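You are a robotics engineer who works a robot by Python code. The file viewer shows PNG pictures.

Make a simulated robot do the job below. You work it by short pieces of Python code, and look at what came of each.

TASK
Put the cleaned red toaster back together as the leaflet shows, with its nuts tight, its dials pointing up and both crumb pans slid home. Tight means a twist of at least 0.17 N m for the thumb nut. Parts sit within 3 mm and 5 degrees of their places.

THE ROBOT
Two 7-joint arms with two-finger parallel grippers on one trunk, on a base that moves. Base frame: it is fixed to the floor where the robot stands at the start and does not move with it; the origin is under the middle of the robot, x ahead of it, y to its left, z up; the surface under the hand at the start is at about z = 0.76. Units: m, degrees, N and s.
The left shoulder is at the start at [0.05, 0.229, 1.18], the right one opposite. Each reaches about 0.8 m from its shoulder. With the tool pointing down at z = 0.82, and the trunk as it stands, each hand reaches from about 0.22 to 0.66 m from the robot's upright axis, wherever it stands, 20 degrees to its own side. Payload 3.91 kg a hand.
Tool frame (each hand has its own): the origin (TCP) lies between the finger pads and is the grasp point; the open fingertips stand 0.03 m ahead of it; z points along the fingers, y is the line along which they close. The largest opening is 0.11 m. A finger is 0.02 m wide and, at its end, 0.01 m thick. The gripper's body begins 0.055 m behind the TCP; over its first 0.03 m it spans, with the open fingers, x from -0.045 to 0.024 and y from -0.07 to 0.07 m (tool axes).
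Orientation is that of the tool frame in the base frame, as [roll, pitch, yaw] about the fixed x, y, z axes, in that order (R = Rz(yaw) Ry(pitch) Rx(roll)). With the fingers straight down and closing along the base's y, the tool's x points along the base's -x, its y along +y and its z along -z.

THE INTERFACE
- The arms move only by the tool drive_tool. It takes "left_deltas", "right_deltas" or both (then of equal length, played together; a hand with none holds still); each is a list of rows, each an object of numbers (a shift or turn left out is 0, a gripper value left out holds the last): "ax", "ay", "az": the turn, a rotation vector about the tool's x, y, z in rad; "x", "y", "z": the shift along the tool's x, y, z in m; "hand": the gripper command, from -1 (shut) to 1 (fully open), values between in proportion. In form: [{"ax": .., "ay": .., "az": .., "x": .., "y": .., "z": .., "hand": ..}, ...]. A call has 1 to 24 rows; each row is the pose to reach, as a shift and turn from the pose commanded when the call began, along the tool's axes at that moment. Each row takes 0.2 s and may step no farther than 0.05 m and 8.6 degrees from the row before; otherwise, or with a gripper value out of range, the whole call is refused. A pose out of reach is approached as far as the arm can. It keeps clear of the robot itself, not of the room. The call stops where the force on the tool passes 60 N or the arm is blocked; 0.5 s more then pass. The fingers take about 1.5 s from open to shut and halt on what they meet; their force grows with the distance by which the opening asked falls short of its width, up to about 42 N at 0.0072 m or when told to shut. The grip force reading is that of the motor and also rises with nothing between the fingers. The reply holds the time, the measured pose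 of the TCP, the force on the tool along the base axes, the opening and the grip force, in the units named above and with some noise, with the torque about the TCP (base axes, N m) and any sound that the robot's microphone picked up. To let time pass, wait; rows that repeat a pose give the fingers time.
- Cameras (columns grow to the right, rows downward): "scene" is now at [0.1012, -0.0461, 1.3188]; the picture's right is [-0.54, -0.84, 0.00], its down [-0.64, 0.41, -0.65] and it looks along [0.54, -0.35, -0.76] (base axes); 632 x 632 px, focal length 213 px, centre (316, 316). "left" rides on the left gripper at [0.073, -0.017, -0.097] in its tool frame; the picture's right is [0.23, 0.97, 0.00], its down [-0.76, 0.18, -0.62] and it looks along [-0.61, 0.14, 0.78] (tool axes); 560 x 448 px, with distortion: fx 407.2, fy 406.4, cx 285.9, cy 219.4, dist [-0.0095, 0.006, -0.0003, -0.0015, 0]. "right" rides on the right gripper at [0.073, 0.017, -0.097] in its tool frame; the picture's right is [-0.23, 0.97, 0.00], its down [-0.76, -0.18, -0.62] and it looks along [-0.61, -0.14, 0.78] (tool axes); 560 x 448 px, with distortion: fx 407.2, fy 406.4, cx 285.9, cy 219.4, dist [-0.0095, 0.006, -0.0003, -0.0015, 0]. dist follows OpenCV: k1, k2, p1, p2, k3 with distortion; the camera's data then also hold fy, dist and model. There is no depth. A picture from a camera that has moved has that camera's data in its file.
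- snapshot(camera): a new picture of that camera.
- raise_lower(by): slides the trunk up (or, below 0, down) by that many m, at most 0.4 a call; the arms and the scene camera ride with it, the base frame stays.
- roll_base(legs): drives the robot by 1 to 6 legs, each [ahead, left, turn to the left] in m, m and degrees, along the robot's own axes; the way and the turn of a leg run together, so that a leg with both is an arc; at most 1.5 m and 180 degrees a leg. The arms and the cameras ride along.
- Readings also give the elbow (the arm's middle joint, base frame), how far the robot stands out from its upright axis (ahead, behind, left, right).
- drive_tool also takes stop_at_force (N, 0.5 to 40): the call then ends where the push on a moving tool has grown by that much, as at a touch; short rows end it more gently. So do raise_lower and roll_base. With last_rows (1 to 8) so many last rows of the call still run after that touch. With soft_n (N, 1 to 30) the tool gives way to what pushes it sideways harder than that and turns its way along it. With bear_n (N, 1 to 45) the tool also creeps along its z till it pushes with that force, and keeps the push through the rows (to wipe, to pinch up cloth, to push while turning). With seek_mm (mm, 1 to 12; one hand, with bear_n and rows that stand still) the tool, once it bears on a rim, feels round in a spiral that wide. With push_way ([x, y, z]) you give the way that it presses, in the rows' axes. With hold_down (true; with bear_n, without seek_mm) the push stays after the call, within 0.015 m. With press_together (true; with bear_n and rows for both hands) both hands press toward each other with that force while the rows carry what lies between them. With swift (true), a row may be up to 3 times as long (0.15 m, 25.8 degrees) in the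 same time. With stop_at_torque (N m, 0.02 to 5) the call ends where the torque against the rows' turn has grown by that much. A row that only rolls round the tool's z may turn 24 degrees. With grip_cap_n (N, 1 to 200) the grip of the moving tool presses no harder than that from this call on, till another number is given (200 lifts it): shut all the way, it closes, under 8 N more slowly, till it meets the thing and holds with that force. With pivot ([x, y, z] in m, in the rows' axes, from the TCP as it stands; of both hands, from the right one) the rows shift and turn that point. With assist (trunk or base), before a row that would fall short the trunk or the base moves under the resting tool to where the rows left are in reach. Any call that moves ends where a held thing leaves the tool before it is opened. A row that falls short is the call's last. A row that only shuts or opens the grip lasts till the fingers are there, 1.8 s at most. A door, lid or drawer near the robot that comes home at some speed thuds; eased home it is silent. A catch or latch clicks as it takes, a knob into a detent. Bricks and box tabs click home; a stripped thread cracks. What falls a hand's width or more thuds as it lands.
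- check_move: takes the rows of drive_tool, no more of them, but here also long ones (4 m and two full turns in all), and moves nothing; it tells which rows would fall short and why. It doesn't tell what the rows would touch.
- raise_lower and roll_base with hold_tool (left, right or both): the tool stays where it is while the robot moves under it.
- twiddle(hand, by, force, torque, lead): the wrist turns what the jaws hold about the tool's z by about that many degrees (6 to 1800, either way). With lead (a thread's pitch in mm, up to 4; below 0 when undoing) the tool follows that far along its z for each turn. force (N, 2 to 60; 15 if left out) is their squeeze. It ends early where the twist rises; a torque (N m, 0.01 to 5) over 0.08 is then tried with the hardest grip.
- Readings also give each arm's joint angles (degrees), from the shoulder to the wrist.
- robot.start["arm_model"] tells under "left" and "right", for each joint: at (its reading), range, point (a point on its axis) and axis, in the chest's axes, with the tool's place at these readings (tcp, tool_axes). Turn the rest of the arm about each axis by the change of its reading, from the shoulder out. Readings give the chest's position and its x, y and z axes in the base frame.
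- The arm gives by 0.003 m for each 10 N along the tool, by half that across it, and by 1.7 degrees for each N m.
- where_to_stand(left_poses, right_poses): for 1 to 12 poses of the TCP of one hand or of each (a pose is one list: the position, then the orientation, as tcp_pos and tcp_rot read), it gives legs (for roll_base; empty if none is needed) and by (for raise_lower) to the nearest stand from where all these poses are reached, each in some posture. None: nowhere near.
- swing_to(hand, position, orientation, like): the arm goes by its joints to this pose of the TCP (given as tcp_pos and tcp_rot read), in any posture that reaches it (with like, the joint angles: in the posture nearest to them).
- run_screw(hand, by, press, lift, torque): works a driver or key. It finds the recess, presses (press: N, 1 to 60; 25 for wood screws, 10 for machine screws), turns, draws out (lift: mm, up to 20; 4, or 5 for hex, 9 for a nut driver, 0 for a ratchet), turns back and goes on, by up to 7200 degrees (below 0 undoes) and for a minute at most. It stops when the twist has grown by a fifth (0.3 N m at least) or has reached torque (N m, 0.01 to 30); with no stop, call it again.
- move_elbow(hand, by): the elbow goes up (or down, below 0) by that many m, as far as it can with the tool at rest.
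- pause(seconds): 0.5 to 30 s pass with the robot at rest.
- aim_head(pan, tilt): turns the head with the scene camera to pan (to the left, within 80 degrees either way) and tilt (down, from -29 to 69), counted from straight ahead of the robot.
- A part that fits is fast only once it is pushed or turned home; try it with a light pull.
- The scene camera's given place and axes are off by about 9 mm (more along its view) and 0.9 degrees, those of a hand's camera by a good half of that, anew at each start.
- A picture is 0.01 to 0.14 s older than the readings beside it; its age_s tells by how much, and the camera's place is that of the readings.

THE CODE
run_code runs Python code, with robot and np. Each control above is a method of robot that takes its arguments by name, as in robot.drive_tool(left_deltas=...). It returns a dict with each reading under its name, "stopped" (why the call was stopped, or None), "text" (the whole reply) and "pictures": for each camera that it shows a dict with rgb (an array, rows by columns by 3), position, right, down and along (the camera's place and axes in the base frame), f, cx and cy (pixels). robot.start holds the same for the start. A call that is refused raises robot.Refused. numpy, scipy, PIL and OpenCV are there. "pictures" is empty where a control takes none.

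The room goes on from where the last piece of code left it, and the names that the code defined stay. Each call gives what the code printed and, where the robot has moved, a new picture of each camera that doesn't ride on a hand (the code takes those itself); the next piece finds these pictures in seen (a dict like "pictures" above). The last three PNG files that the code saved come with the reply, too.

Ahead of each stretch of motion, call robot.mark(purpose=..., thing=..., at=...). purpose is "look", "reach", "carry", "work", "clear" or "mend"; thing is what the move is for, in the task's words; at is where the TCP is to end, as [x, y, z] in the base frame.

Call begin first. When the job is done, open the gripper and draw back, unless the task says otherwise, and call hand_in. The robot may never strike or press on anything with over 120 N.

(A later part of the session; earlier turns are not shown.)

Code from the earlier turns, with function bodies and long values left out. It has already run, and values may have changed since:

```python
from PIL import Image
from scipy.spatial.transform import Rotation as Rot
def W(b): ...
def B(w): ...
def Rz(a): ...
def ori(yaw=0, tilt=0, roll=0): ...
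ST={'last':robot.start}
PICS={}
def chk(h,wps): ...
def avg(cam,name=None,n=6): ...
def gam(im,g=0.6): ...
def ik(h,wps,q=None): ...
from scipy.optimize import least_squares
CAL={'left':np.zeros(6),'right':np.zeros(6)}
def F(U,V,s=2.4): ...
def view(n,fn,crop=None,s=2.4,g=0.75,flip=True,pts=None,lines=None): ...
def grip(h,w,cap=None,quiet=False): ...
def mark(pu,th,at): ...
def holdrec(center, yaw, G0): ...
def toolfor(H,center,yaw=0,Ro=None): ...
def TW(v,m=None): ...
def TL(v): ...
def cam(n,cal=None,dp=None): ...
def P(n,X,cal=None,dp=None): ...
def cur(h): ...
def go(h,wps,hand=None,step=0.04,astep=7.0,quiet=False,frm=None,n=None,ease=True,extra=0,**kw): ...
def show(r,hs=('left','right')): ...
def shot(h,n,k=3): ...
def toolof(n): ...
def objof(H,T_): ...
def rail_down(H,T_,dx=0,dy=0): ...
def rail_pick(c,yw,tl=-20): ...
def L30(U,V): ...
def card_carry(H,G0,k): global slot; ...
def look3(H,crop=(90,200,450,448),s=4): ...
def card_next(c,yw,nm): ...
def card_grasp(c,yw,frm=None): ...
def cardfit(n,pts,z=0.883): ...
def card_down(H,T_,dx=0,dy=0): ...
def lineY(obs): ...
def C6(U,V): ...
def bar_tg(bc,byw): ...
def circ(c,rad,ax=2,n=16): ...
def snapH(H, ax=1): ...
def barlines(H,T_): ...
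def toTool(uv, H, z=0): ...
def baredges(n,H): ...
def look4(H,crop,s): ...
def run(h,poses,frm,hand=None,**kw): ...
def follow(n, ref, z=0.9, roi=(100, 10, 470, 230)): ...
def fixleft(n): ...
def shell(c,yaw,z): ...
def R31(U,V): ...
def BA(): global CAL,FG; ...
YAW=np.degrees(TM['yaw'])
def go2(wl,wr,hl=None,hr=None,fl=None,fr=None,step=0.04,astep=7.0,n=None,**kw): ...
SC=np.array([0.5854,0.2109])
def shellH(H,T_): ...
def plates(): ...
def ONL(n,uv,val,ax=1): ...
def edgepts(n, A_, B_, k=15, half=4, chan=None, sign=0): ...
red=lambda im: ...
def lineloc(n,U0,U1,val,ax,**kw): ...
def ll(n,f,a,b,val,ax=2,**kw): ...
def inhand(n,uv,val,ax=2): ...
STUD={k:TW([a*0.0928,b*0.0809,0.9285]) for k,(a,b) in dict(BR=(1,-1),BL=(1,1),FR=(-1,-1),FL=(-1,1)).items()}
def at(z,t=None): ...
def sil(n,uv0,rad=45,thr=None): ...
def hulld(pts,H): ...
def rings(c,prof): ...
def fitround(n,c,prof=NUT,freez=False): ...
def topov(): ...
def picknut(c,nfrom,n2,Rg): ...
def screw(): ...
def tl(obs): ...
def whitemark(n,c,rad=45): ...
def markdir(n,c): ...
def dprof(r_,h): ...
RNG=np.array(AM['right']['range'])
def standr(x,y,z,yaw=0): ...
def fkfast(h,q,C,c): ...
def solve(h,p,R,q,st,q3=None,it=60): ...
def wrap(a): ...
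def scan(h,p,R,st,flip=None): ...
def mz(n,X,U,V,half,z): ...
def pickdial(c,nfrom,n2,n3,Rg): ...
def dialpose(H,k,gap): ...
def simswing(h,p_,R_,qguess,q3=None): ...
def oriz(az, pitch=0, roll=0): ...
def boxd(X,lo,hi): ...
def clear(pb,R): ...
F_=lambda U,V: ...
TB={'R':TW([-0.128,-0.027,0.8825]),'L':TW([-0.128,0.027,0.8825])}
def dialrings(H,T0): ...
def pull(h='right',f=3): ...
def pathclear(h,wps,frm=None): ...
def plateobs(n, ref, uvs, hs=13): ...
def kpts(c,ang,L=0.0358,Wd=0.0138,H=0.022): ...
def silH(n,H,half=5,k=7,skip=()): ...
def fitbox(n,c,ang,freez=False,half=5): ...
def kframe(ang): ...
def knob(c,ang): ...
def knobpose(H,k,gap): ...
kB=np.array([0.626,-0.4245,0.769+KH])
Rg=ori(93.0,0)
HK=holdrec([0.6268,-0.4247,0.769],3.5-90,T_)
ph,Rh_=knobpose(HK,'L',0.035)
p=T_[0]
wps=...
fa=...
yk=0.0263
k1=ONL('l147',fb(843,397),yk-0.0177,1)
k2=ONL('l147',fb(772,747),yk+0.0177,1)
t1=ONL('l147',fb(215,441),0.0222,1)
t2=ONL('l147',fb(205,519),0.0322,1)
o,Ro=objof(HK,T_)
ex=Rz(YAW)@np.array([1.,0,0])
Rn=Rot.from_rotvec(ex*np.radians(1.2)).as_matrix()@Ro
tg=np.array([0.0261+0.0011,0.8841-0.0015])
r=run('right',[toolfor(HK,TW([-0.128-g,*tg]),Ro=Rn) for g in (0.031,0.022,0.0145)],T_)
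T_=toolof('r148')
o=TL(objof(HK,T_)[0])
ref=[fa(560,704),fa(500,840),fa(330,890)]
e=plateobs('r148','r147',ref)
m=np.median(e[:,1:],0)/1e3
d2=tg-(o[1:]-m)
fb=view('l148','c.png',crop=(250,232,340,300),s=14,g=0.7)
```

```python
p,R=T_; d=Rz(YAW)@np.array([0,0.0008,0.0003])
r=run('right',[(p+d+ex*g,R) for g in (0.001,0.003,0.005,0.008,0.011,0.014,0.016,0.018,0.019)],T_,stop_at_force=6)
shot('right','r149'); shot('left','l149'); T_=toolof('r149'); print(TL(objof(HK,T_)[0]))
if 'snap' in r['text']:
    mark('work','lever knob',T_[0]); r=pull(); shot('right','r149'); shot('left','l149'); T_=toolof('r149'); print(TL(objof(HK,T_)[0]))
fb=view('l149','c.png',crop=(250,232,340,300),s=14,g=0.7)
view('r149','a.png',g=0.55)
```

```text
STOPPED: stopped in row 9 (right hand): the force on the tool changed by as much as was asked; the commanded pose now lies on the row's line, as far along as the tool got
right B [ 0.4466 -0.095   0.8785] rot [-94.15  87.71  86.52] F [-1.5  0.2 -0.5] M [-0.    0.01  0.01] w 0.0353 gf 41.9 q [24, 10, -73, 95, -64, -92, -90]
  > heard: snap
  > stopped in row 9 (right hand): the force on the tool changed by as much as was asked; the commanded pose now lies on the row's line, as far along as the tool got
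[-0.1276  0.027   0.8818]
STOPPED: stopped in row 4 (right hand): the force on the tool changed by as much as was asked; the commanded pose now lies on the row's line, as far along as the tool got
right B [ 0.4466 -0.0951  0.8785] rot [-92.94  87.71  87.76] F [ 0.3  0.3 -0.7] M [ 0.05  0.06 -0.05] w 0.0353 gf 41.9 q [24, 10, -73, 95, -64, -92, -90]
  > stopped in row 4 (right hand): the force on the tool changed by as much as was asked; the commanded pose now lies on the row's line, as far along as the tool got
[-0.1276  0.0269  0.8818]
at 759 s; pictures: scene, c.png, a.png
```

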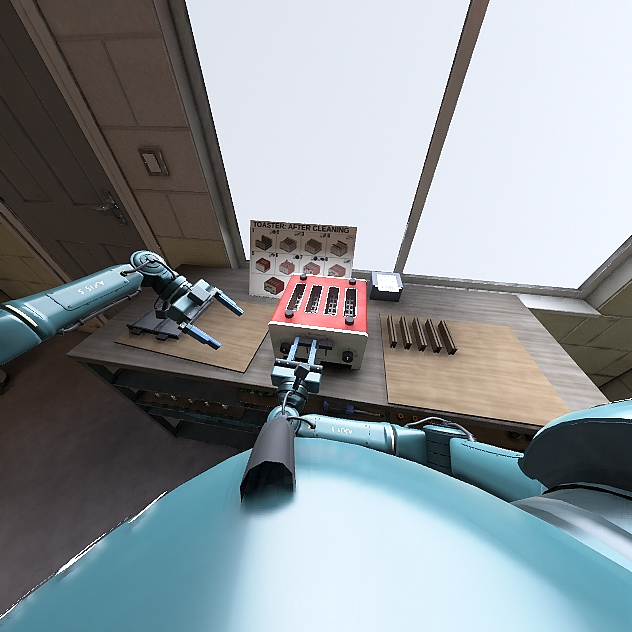

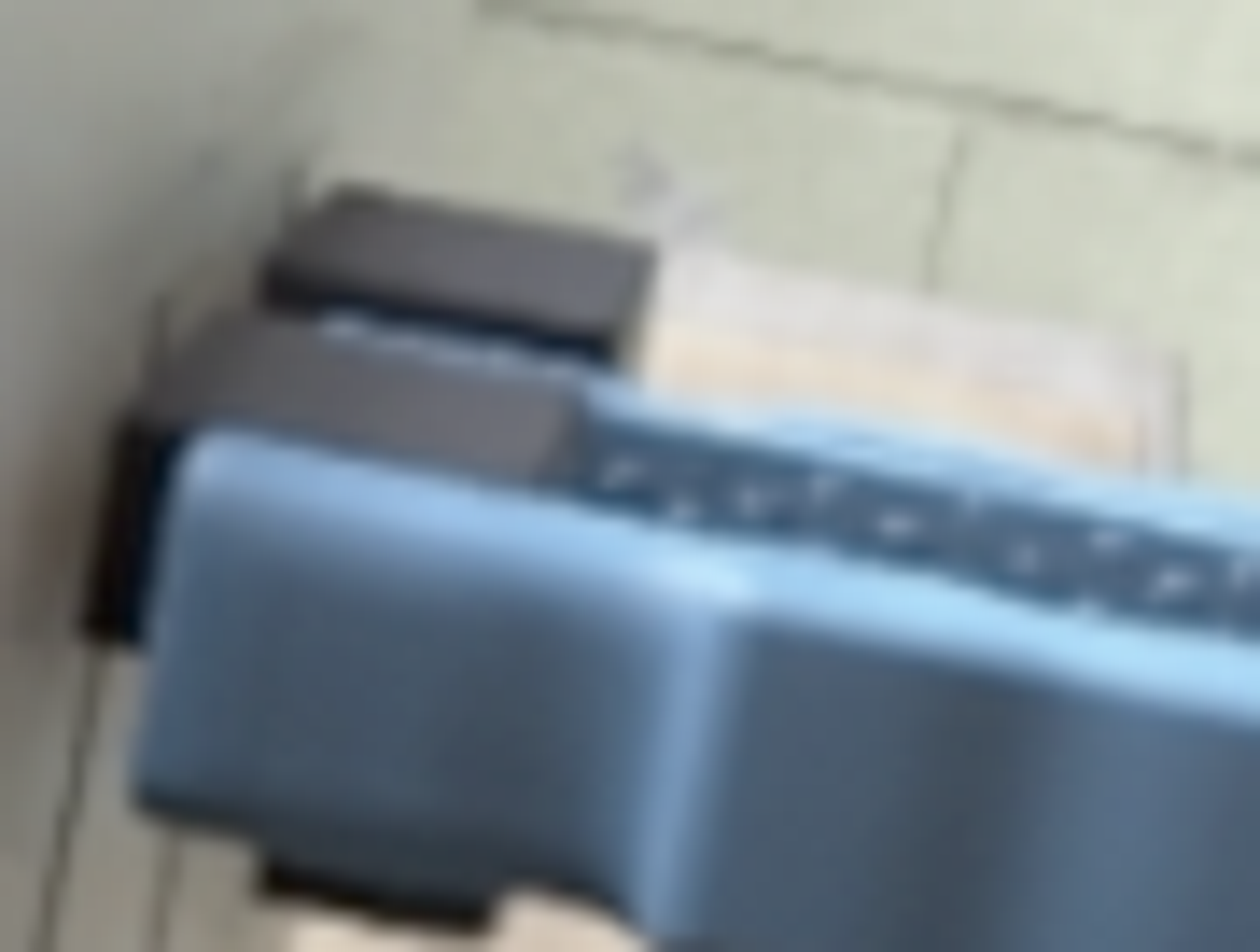

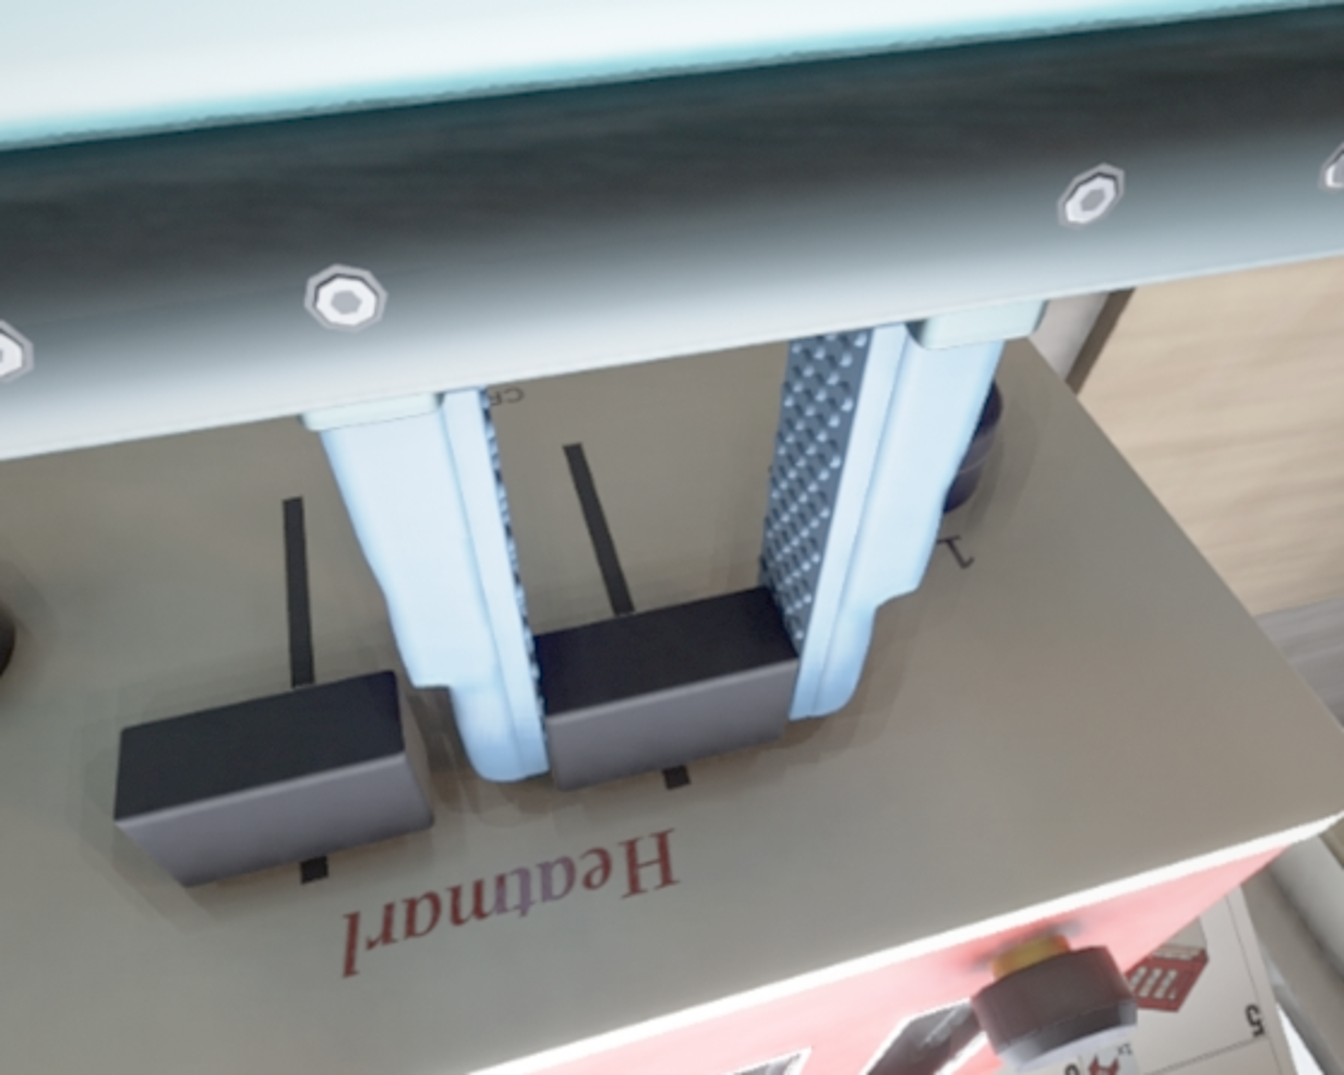

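```python
L=[]
for n in PICS:
    if n[0] not in 'lr': continue
    try: o,C_=cam(n)
    except Exception: continue
    for nm,X in (('handle',np.array([0.45,0.43,0.775])),('far',np.array([0.68,0.45,0.775]))):
        v=(X-o)@C_
        if v[2]<0.05: continue
        uv=P(n,X)[0]
        if 15<uv[0]<545 and 10<uv[1]<290 and np.linalg.norm(X-o)<0.7: L.append((nm,round(float(np.linalg.norm(X-o)),2),n,np.round(uv).tolist()))
print(sorted(L))
print([k for k in PICS if k[0] not in 'lr'])
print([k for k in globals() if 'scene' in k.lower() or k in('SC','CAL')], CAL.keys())
view('r137','a.png',crop=(0,130,360,300),s=3.7,g=0.35)
view('r130','b.png',crop=(140,110,560,260),s=3.2,g=0.35)
```

```text
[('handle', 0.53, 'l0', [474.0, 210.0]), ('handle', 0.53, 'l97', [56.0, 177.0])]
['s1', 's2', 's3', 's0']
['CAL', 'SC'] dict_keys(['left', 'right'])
at 759 s; pictures: a.png, b.png
```

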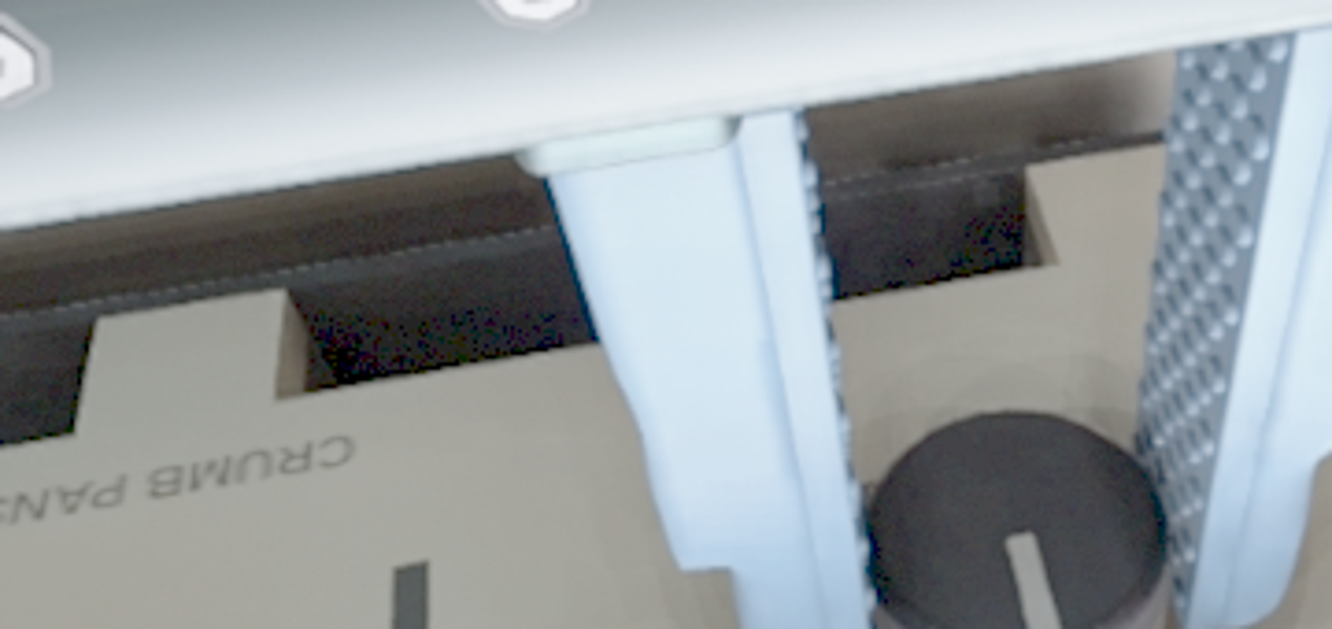

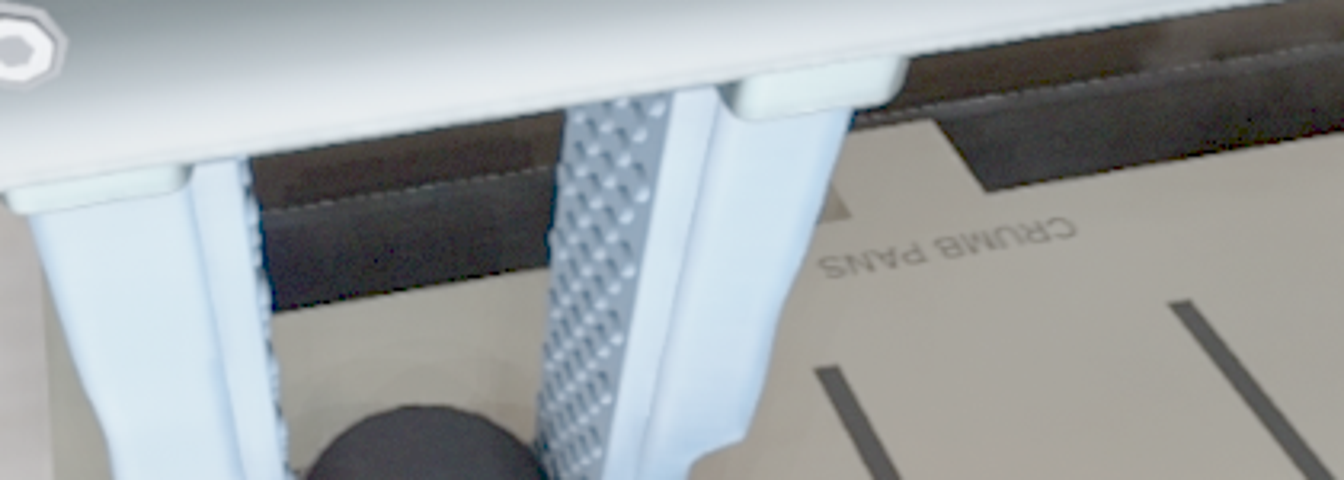

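```python
fa=view('r137','a.png',crop=(0,130,360,300),s=3.7,g=0.35); fb=view('r130','b.png',crop=(140,110,560,260),s=3.2,g=0.35)
for nm,n,uv in [('mid bl','r137',fa(95,319)),('mid br','r137',fa(287,289)),('mid tl','r137',fa(74,433)),('mid tr','r137',fa(273,402)),('L b','r137',fa(1026,166)),('L t','r137',fa(1059,264)),('floor edge','r137',fa(450,242)),('floor edge','r137',fa(930,166)),('mid b','r130',fb(932,121)),('mid t','r130',fb(988,191)),('mid t2','r130',fb(853,216)),('floor','r130',fb(400,192)),('top','r130',fb(400,291))]:
    print(nm,n,ONL(n,uv,-0.128,0))
for nm,n,u in [('mid b','r129',(990,473)),('mid t','r129',(1023,526)),('L b','r129',(1315,427)),('R corner','r129',(401,572))]: print(nm,n,ONL(n,F(*u),-0.128,0))
print(SC)
view('l0','a.png'); view('l97','b.png')
S4=avg('scene','s4',6)
Image.fromarray(gam(S4['rgb'],0.7)).crop((105,280,235,360)).resize((1300,800),Image.BICUBIC).save('c.png')
```

```text
mid bl r137 [-0.128  -0.0103  0.7739]
mid br r137 [-0.128   0.0119  0.7741]
mid tl r137 [-0.128  -0.0101  0.7914]
mid tr r137 [-0.128   0.0116  0.7919]
L b r137 [-0.128   0.1046  0.7735]
L t r137 [-0.128   0.1046  0.7913]
floor edge r137 [-0.128   0.0313  0.7705]
floor edge r137 [-0.128   0.0924  0.7706]
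mid b r130 [-0.128   0.0104  0.7724]
mid t r130 [-0.128   0.0111  0.7894]
mid t2 r130 [-0.128  -0.0113  0.7899]
floor r130 [-0.128  -0.0764  0.7695]
top r130 [-0.128  -0.0808  0.7897]
mid b r129 [-0.128   0.0115  0.7716]
mid t r129 [-0.128   0.0116  0.7891]
L b r129 [-0.128   0.0989  0.7747]
R corner r129 [-0.128  -0.1305  0.771 ]
[0.5854 0.2109]
at 759 s; pictures: a.png, b.png, c.png
```

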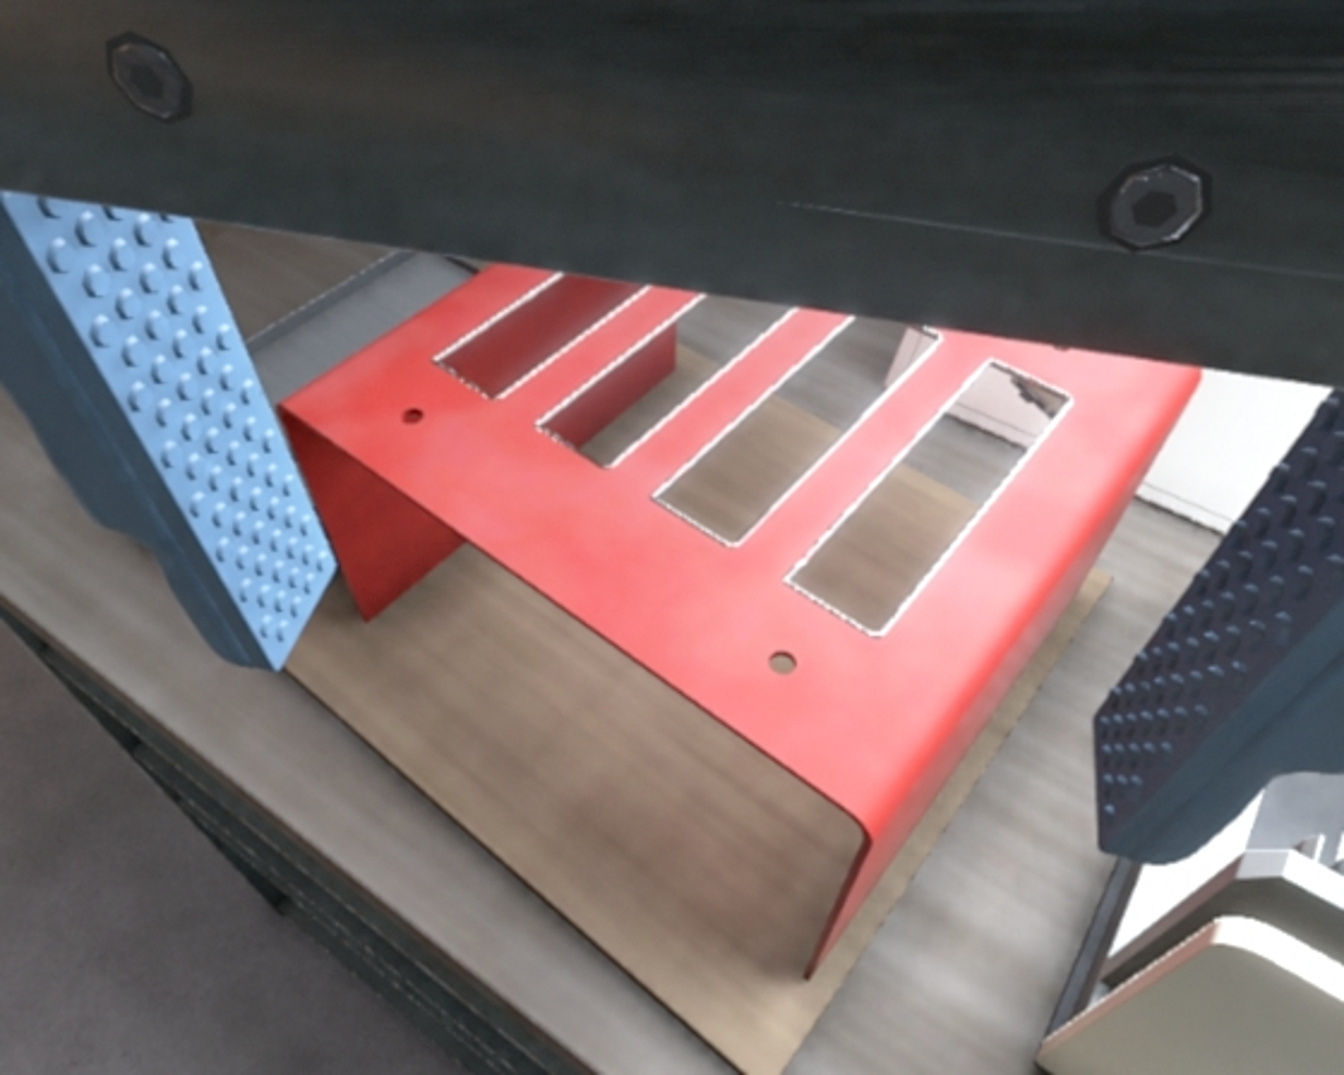

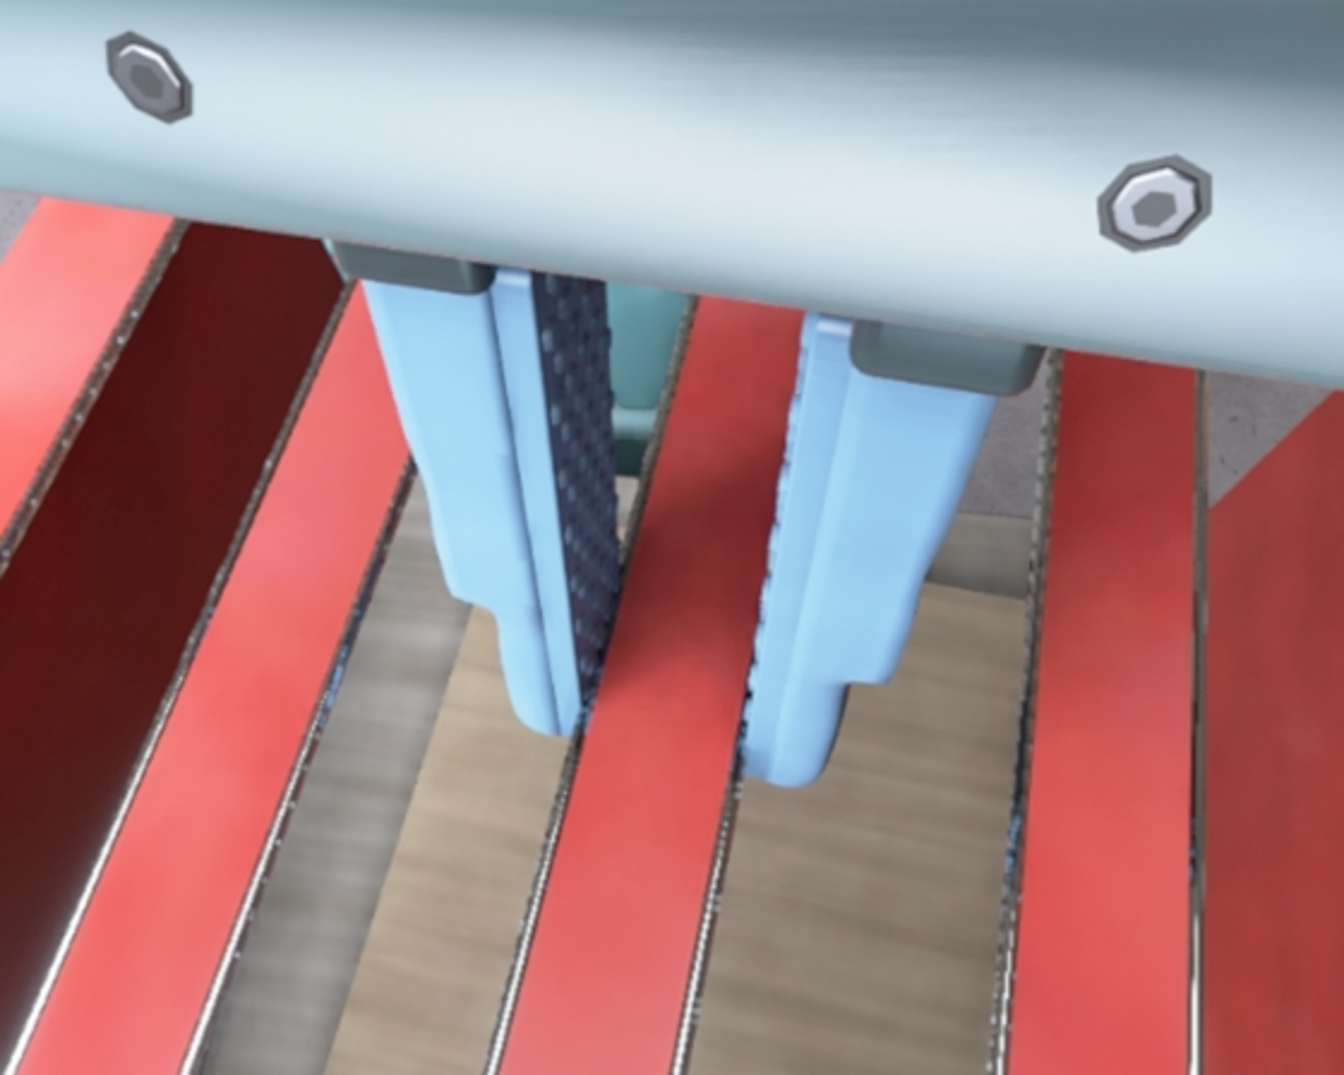

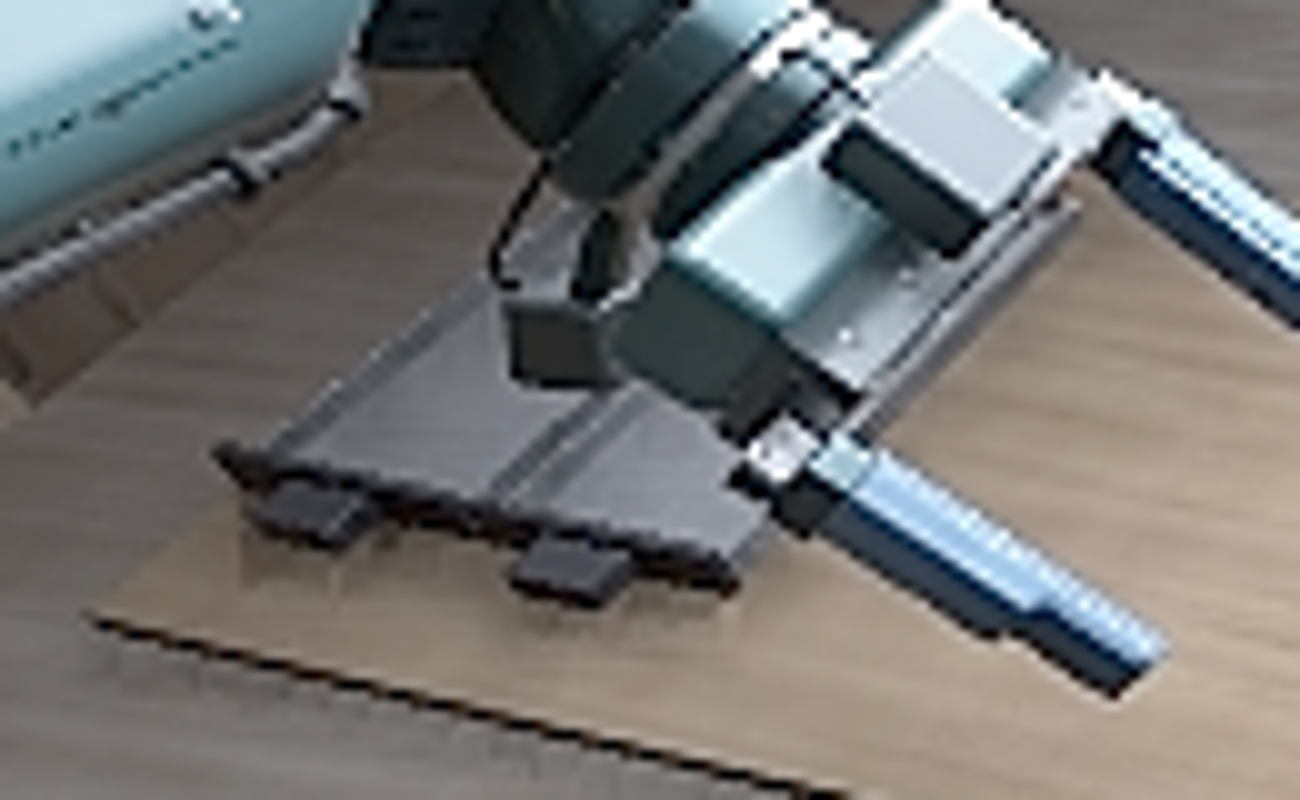

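```python
def SON(n,uv,z):
    p=PICS[n]; d=np.array(p['along'])+np.array(p['right'])*(uv[0]-p['cx'])/p['f']+np.array(p['down'])*(uv[1]-p['cy'])/p['f']; o=np.array(p['position']); return B(o+d*(z-o[2])/d[2])
def SP(n,X):
    p=PICS[n]; v=np.array([W(x) for x in np.atleast_2d(X)])-p['position']; z=v@p['along']; return np.c_[v@p['right']/z*p['f']+p['cx'],v@p['down']/z*p['f']+p['cy']]
sc=lambda U,V:(105+U/10,280+V/10)
for nm,u,z in [('h1 tip L',(512,570),0.785),('h1 tip R',(598,590),0.785),('h1 root R',(633,550),0.785),('lip1 R',(738,572),0.789),('h2 tip L',(252,512),0.785),('h2 tip R',(335,528),0.785),('lip2 L',(218,443),0.789),('far R',(1078,200),0.781),('mat corner',(85,617),0.769)]: print(nm,SON('s4',sc(*u),z))
print('nut FL seen at',SP('s4',STUD['FL']+[0,0,0.007]),'nut FR',SP('s4',STUD['FR']+[0,0,0.007]))
for k in ('s0','s1','s2','s3'): print(k,B(np.array(PICS[k]['position'])),SP(k,[0.45,0.47,0.78]))
Image.fromarray(gam(S4['rgb'],0.7)).crop((250,265,390,385)).resize((1120,960),Image.BICUBIC).save('c.png')
```

```text
h1 tip L [0.4974 0.4232 0.785 ]
h1 tip R [0.4947 0.3889 0.785 ]
h1 root R [0.5127 0.3898 0.785 ]
lip1 R [0.5072 0.3446 0.789 ]
h2 tip L [0.5049 0.53   0.785 ]
h2 tip R [0.5035 0.4962 0.785 ]
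lip2 L [0.5288 0.5636 0.789 ]
far R [0.7197 0.349  0.781 ]
mat corner [0.4642 0.567  0.769 ]
nut FL seen at [[288.6408 316.566 ]] nut FR [[350.6271 323.644 ]]
s0 [ 0.1111 -0.0043  1.3188] [[119.1803 375.0951]]
s1 [ 0.1601 -0.1636  1.3309] [[ 28.2029 440.2851]]
s2 [ 0.1601 -0.1635  1.3309] [[ 28.2372 440.2439]]
s3 [ 0.1993 -0.2645  1.2612] [[-79.0988 457.8003]]
at 759 s; pictures: c.png
```

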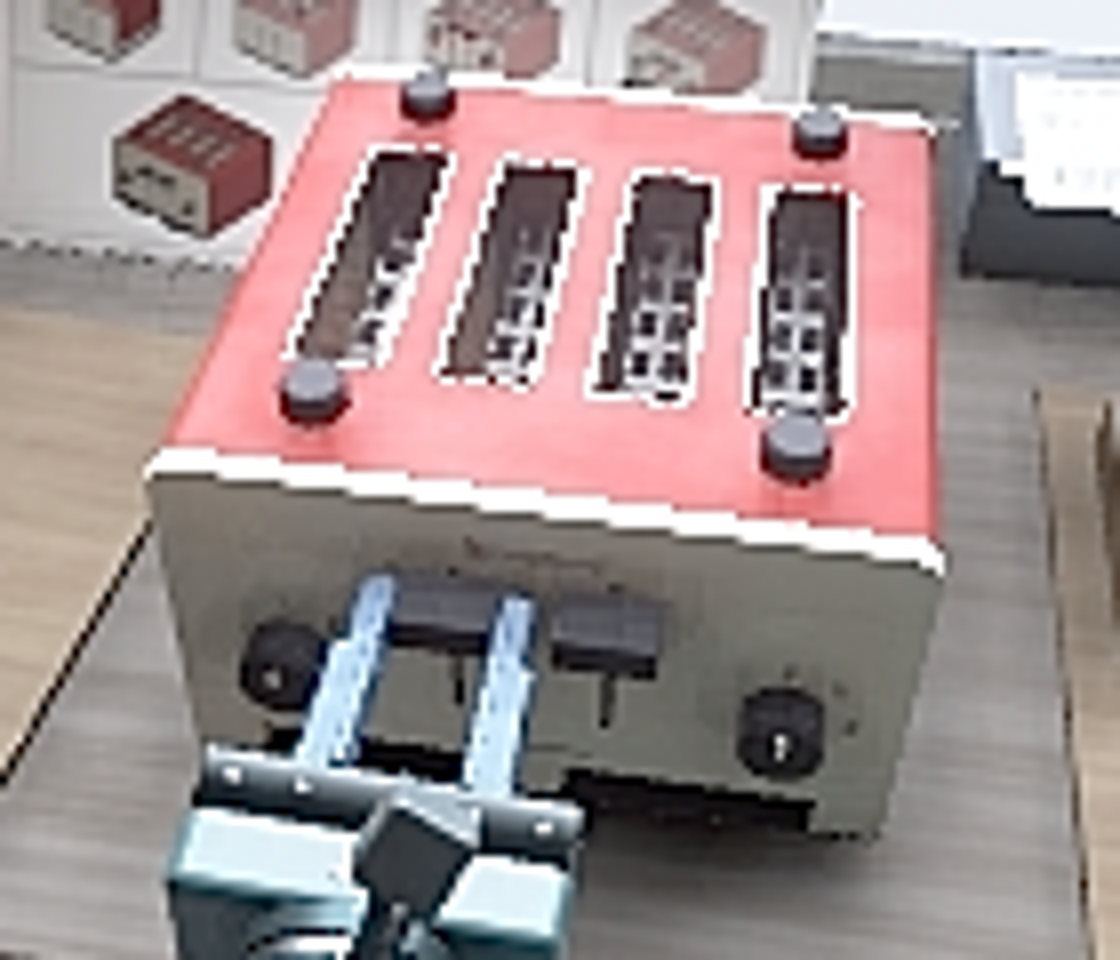

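```python
known=[(STUD['FL']+[0,0,0.007],(250+313/8,265+378/8)),(STUD['FR']+[0,0,0.007],(250+796/8,265+434/8)),(STUD['BL']+[0,0,0.007],(250+430/8,265+84/8)),(STUD['BR']+[0,0,0.007],(250+820/8,265+120/8)),(TW([-0.128,-0.1305,0.772]),(250+880/8,265+832/8)),(TW([-0.148,-0.0877,0.838]),(250+781/8,265+745/8)),(TW([-0.148,0.0877,0.838]),(250+278/8,265+676/8)),(np.array([0.5912,-0.4062,0.8])*0+np.array([0.4648,-0.4045,0.7887])*0+TW([-0.128,-0.1045,0.7895]),(250+810/8,265+797/8))]
raw=PICS['s4']
def sadj(p,e):
    Rr=Rot.from_rotvec(e[3:]).as_matrix(); M=np.array([p['right'],p['down'],p['along']]).T; M2=M@Rr; q=dict(p); q['position']=np.array(p['position'])+M@e[:3]; q['right'],q['down'],q['along']=M2.T; return q
def res(e):
    PICS['s4c']=sadj(raw,e); return np.r_[np.concatenate([(SP('s4c',X)[0]-uv)/0.5 for X,uv in known]),e[:3]/0.006,e[3:]/0.012]
so=least_squares(res,np.zeros(6),x_scale=0.01); ES=so.x; print(ES,np.round(res(ES)[:16]*0.5,1))
for nm,u,z in [('h1 tip L',(512,570),0.785),('h1 tip R',(598,590),0.785),('h1 root R',(633,550),0.785),('lip1 R',(738,572),0.789),('h2 tip L',(252,512),0.785),('h2 tip R',(335,528),0.785),('lip2 L',(218,443),0.789),('far R',(1078,200),0.781),('mat corner',(85,617),0.769)]: print(nm,SON('s4c',sc(*u),z))
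def scanL(p,R,st,q3s=(-120,-90,-60,-30)):
    out=[]
    for q3 in q3s:
        q,e,el=solve('left',p,R,[40,30,q3,100,-60,-60,0],st,q3)
        if e>1e-3: continue
        q=wrap(q)
        if q[5]<0: q=wrap(q+[0,0,0,0,180,0,180]); q[5]*=-1
        out.append((np.round(q).astype(int).tolist(),np.round(el,2).tolist()))
    return out
for stand in ((-0.14,0.02,1.13,-15),(-0.12,0.10,1.13,0),(-0.12,-0.15,1.13,0)):
    st=standr(*stand); print('== stand',stand)
    for tl_ in (50,):
      for k,p_ in (('pick1',(0.47,0.405,0.80)),('pick2',(0.475,0.51,0.80)),('L start',(0.21,-0.068,0.80)),('L end',(0.45,-0.064,0.80)),('R start',(0.21,-0.184,0.80)),('R end',(0.45,-0.18,0.80))):
        print(k,scanL(np.array(p_),oriz(0,90-tl_),st,(-90,-60)))
```

```text
[ 0.0002  0.0065 -0.0135 -0.0103  0.0001 -0.0036] [ 0.1 -0.4  0.2 -0.4 -0.1 -0.2  0.2 -0.1 -0.2 -0.1 -0.4  0.9 -0.1  0.8  0.4 -0.5]
h1 tip L [0.4753 0.4165 0.785 ]
h1 tip R [0.4728 0.3825 0.785 ]
h1 root R [0.4906 0.3833 0.785 ]
lip1 R [0.4855 0.3386 0.789 ]
h2 tip L [0.4821 0.5221 0.785 ]
h2 tip R [0.4809 0.4887 0.785 ]
lip2 L [0.5056 0.5551 0.789 ]
far R [0.695  0.3414 0.781 ]
mat corner [0.4416 0.5593 0.769 ]
== stand (-0.14, 0.02, 1.13, -15)
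pick1 [([55, 82, -90, 93, -165, 24, 85], [0.1, 0.51, 1.09]), ([29, 81, -60, 93, -160, 25, 75], [0.09, 0.51, 1.08])]
pick2 [([53, 84, -90, 77, -136, 5, 55], [0.09, 0.51, 1.1]), ([26, 84, -60, 77, -123, 8, 39], [0.08, 0.52, 1.09])]
L start [([39, 10, -90, 112, 169, 113, 98], [0.17, 0.21, 0.89]), ([4, 1, -60, 112, 136, 95, 64], [-0.0, 0.21, 0.82])]
L end [([62, 16, -90, 81, -166, 77, 94], [0.25, 0.22, 0.99]), ([42, 11, -60, 81, 174, 78, 72], [0.19, 0.21, 0.91])]
R start [([44, -10, -90, 87, 174, 108, 99], [0.15, 0.1, 0.91]), ([10, -19, -60, 87, 131, 92, 68], [-0.0, 0.1, 0.85])]
R end [([64, -8, -90, 51, -164, 71, 92], [0.22, 0.1, 1.0]), ([49, -11, -60, 51, 169, 72, 75], [0.18, 0.09, 0.94])]
== stand (-0.12, 0.1, 1.13, 0)
pick1 [([62, 55, -90, 93, -161, 39, 75], [0.1, 0.57, 1.04]), ([41, 52, -60, 93, -159, 44, 56], [0.07, 0.56, 0.98])]
pick2 [([62, 63, -90, 83, -148, 24, 60], [0.07, 0.6, 1.06]), ([42, 60, -60, 83, -142, 30, 41], [0.05, 0.59, 1.01])]
L start [([33, -15, -90, 88, 162, 102, 86], [0.09, 0.23, 0.88]), ([-8, -26, -60, 88, 119, 76, 55], [-0.1, 0.18, 0.86])]
L end [([61, -21, -90, 44, -168, 66, 85], [0.18, 0.2, 0.99]), ([46, -24, -60, 44, 163, 65, 69], [0.14, 0.18, 0.95])]
R start [([33, -40, -90, 50, 163, 90, 90], [0.05, 0.12, 0.94]), ([4, -45, -60, 50, 115, 75, 73], [-0.05, 0.1, 0.93])]
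R end []
== stand (-0.12, -0.15, 1.13, 0)
pick1 [([62, 65, -90, 59, -63, 14, -28], [0.06, 0.35, 1.06]), ([45, 63, -60, 59, -84, 21, -20], [0.05, 0.35, 1.03])]
pick2 []
L start [([33, 33, -90, 132, 162, 98, 87], [0.08, 0.23, 0.9]), ([1, 26, -60, 132, 149, 86, 61], [-0.05, 0.2, 0.84])]
L end [([61, 27, -90, 93, -168, 66, 85], [0.18, 0.2, 0.99]), ([39, 21, -60, 93, -179, 69, 62], [0.12, 0.18, 0.91])]
R start [([33, 9, -90, 115, 162, 105, 85], [0.1, 0.11, 0.87]), ([-5, -1, -60, 115, 134, 83, 51], [-0.08, 0.06, 0.82])]
R end [([61, 7, -90, 78, -169, 71, 86], [0.2, 0.1, 0.98]), ([40, 1, -60, 78, 171, 72, 62], [0.14, 0.07, 0.9])]
at 759 s; pictures: none, as the robot has not moved
```

```python
def bestq(h,p,R,st,q3s=(-95,-80,-65)):
    b=None
    for q3 in q3s:
        q,e,el=solve(h,np.array(p),R,[40,30,q3,100,0,-60,-90],st,q3,it=40)
        if e>1e-3: continue
        q=wrap(q)
        if q[5]>0: q=wrap(q+[0,0,0,0,180,0,180]); q[5]*=-1
        m=min(np.min(np.r_[q-RNG[:,0],RNG[:,1]-q]),q[3]-25)
        if b is None or m>b[0]: b=(m,q)
    return b or (-99,np.zeros(7))
POS=(('pick1',(0.462,0.40,0.80)),('pick2',(0.469,0.505,0.80)),('L start',(0.225,-0.068,0.805)),('L end',(0.45,-0.064,0.805)),('R start',(0.225,-0.184,0.805)),('R end',(0.45,-0.18,0.805)))
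out=[]
for x in (-0.08,-0.12):
  for y in (-0.03,0.02,0.07):
    for yaw in (0,-10,-20):
      for z in (1.08,1.15):
        st=standr(x,y,z,yaw); Q=[bestq('left',p_,oriz(0,40),st) for k,p_ in POS]
        ob=bestq('right',(0.29,-0.36,0.87),oriz(35,0),st)
        out.append((min(q[0] for q in Q),x,y,yaw,z,[int(q[0]) for q in Q],int(Q[0][1][5]),int(Q[1][1][5]),int(Q[1][1][4]),int(ob[0]),np.round(ob[1]).astype(int).tolist()))
for o in sorted(out,key=lambda t:-t[0])[:18]: print(np.round(o[0]),o[1:])
```

```text
15.0 (-0.08, -0.03, -20, 1.15, [43, 50, 14, 29, 15, 29], -23, -14, -91, 30, [51, 64, -95, 100, -134, -36, 13])
13.0 (-0.12, -0.03, -20, 1.15, [51, 47, 13, 35, 14, 33], -17, -9, -109, 29, [54, 58, -95, 93, -135, -35, 17])
13.0 (-0.12, -0.03, -10, 1.15, [55, 21, 20, 40, 12, 19], -18, -4, 123, 39, [49, 71, -95, 100, -125, -40, 7])
11.0 (-0.08, -0.03, -10, 1.15, [47, 52, 22, 33, 11, 21], -19, 0, -103, 38, [44, 76, -95, 105, -124, -43, 3])
11.0 (-0.12, 0.02, -20, 1.15, [44, 55, 13, 34, 11, 23], -25, -9, -49, 21, [55, 60, -95, 86, -143, -41, 28])
8.0 (-0.08, 0.02, -20, 1.15, [37, 50, 14, 28, 7, 24], -29, -14, -54, 22, [52, 66, -95, 92, -142, -42, 24])
8.0 (-0.12, 0.07, -20, 1.15, [39, 53, 14, 35, 7, 11], -33, -15, -18, 15, [56, 60, -95, 77, -149, -48, 37])
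8.0 (-0.12, 0.02, -10, 1.15, [49, 52, 21, 32, 8, 7], -27, -8, 33, 31, [49, 73, -95, 93, -133, -45, 18])
7.0 (-0.08, 0.02, -10, 1.15, [41, 57, 20, 33, 6, 10], -28, -9, 6, 31, [45, 78, -95, 98, -132, -48, 14])
5.0 (-0.08, 0.07, -20, 1.15, [32, 45, 15, 28, 5, 13], -37, -21, -33, 16, [54, 66, -95, 84, -148, -49, 33])
5.0 (-0.12, -0.03, 0, 1.15, [52, 12, 25, 28, 10, 4], -18, -9, 112, 39, [13, 82, -65, 105, -122, -46, 2])
5.0 (-0.08, 0.02, -20, 1.08, [29, 40, 5, 22, 4, 25], -27, -7, -5, 20, [61, 73, -95, 103, -143, -35, 31])
5.0 (-0.12, 0.02, -10, 1.08, [41, 31, 10, 34, 4, 11], -32, -14, 56, 28, [58, 81, -95, 103, -135, -38, 24])
4.0 (-0.08, -0.03, -20, 1.08, [35, 40, 4, 23, 7, 23], -20, -4, -123, 31, [59, 71, -95, 110, -132, -29, 17])
3.0 (-0.08, 0.02, -10, 1.08, [33, 48, 15, 27, 2, 13], -31, -12, 39, 29, [54, 87, -95, 109, -134, -41, 21])
3.0 (-0.12, 0.07, -20, 1.08, [31, 44, 3, 29, 2, 15], -35, -14, 4, 12, [64, 67, -95, 88, -151, -42, 43])
2.0 (-0.12, 0.02, -20, 1.08, [36, 46, 1, 29, 6, 26], -25, -7, 37, 19, [63, 66, -95, 97, -144, -34, 34])
2.0 (-0.08, -0.03, -10, 1.08, [39, 1, 12, 27, 4, 23], -22, -6, 87, 27, [25, 84, -65, 116, -128, -33, 10])
at 759 s; pictures: none, as the robot has not moved
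```

```python
p,R=cur('right')
wps=[(p+[-0.045,0,0],R),(np.array([0.40,-0.22,0.88]),oriz(15,0)),(np.array([0.425,-0.31,0.875]),oriz(40,0)),(np.array([0.45,-0.365,0.875]),oriz(56,0))]
print(pathclear('right',wps),ik('right',wps)); r=chk('right',wps)
st=standr(-0.08,0.03,1.16,0); print(bestq('right',(0.29,-0.27,0.875),oriz(36,0),st))
for k,p_ in POS: print(k,[np.round(x).tolist() for x in bestq('left',p_,oriz(0,45),st)])
```

```text
[0.024 0.04  0.099] [  26.   83.  -86.  112. -115.  -50.  -10.]
every row is in reach
(np.float64(32.44677729082332), array([   6.7906,   82.9512,  -65.    ,  111.5532, -118.1106,  -48.2035,   -7.2692]))
pick1 [50.0, [50.0, 64.0, -80.0, 94.0, 26.0, -33.0, -117.0]]
pick2 [35.0, [62.0, 69.0, -95.0, 80.0, 50.0, -16.0, -137.0]]
L start [16.0, [16.0, -3.0, -80.0, 103.0, -30.0, -99.0, -107.0]]
L end [19.0, [61.0, -4.0, -95.0, 71.0, 17.0, -74.0, -90.0]]
R start [-1.0, [34.0, -24.0, -95.0, 75.0, -9.0, -100.0, -87.0]]
R end [-9.0, [59.0, -32.0, -95.0, 30.0, 19.0, -63.0, -95.0]]
at 759 s; pictures: scene
```

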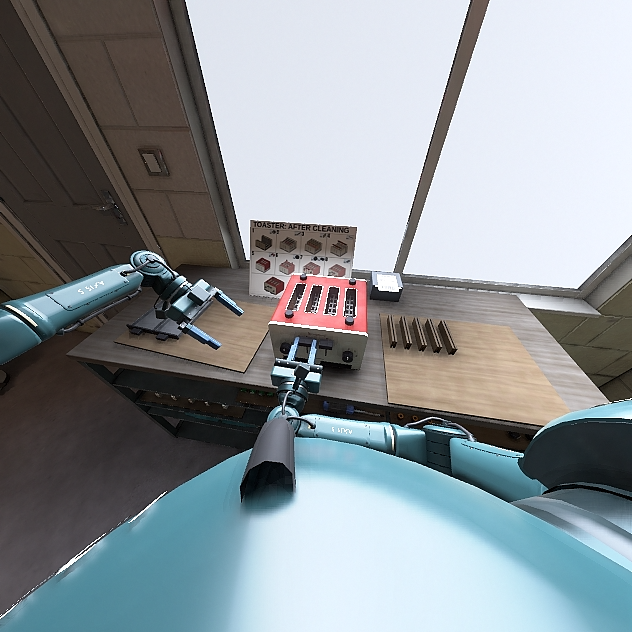

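```python
wps[0]=(p+[-0.05,0,0],R); wps[1]=(np.array([0.393,-0.22,0.88]),oriz(15,0))
mark('clear','lever knob',wps[-1][0]); grip('right',0.0425,quiet=True)
r=go('right',wps,step=0.035,astep=7)
mark('reach','crumb pan',[0.469,0.505,0.80])
r=robot.roll_base(legs=[[-0.038,0.253,-20.3]]); ST['last']=r; show(r); print(B(np.r_[r['robot x, y, heading'][:2],0]),r['robot x, y, heading'],r['chest position'])
shot('right','r150'); shot('left','l150')
def opening(s): return [[TW([-0.128,s*y,z]) for y,z in((0.011,0.7718),(0.1045,0.7718),(0.1045,0.7895),(0.011,0.7895),(0.011,0.7718))]]
view('r150','a.png',g=0.5,lines=opening(1)+opening(-1)); view('l150','b.png',g=0.6)
pH=np.array([0.45,0.44,0.99]); RH=oriz(0,45)
q1=simswing('left',pH,RH,[70,60,-88,90,50,-35,-135],-88)
```

```text
right B [ 0.4506 -0.3637  0.874 ] rot [101.65  89.7  -22.22] F [ 0.7 -0.   0. ] M [-0.02 -0.01  0.01] w 0.0424 gf 0.1 q [24, 83, -84, 112, -115, -50, -10]
left B [0.4509 0.1814 0.9399] rot [  -1.18  -45.07 -110.45] F [ 0.4 -0.1 -0.3] M [ 0.01 -0.03  0.01] w 0.1103 gf 0.1 q [78, 37, -84, 64, -53, 82, 91]
right B [ 0.2867 -0.2682  0.8735] rot [ 97.08  89.72 -47.76] F [-0.2  0.4  0.2] M [-0.03  0.02  0.01] w 0.0424 gf 0.0 q [24, 83, -84, 112, -115, -50, -10]
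[-0.078   0.0305  0.    ] [-0.0606, 0.0578, -22.9] [-0.0612, 0.0586, 1.1622]
goal [  82.   81.  -88.  108.   60.  -47. -140.] 5.548896303843546e-06 [0.0425 0.5622 1.1535]
0.0 [0.451 0.181 0.941] z_t [-0.27 -0.66 -0.71] x_t [ 0.25  0.66 -0.71] elbow [0.23 0.43 1.11]
0.1 [0.472 0.168 0.975] z_t [-0.09 -0.83 -0.56] x_t [ 0.54  0.43 -0.72] elbow [0.22 0.45 1.11]
0.2 [0.495 0.169 1.014] z_t [ 0.11 -0.92 -0.38] x_t [ 0.78  0.32 -0.54] elbow [0.2  0.47 1.12]
0.3 [0.519 0.186 1.05 ] z_t [ 0.32 -0.92 -0.22] x_t [ 0.89  0.37 -0.27] elbow [0.19 0.48 1.12]
0.4 [0.54  0.216 1.079] z_t [ 0.52 -0.85 -0.1 ] x_t [0.85 0.52 0.01] elbow [0.17 0.5  1.13]
0.5 [0.556 0.256 1.094] z_t [ 0.7  -0.71 -0.04] x_t [0.7  0.67 0.26] elbow [0.15 0.51 1.13]
0.6 [0.563 0.303 1.095] z_t [ 0.84 -0.54 -0.06] x_t [0.5  0.73 0.47] elbow [0.13 0.53 1.14]
0.7 [0.558 0.349 1.082] z_t [ 0.92 -0.35 -0.16] x_t [0.37 0.66 0.65] elbow [0.11 0.54 1.14]
0.8 [0.537 0.39  1.056] z_t [ 0.93 -0.19 -0.32] x_t [0.37 0.49 0.79] elbow [0.09 0.55 1.15]
0.9 [0.501 0.421 1.023] z_t [ 0.86 -0.07 -0.51] x_t [0.51 0.26 0.82] elbow [0.07 0.56 1.15]
1.0 [0.45 0.44 0.99] z_t [ 0.71 -0.   -0.71] x_t [0.71 0.   0.71] elbow [0.04 0.56 1.15]
at 766 s; pictures: scene, a.png, b.png
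```

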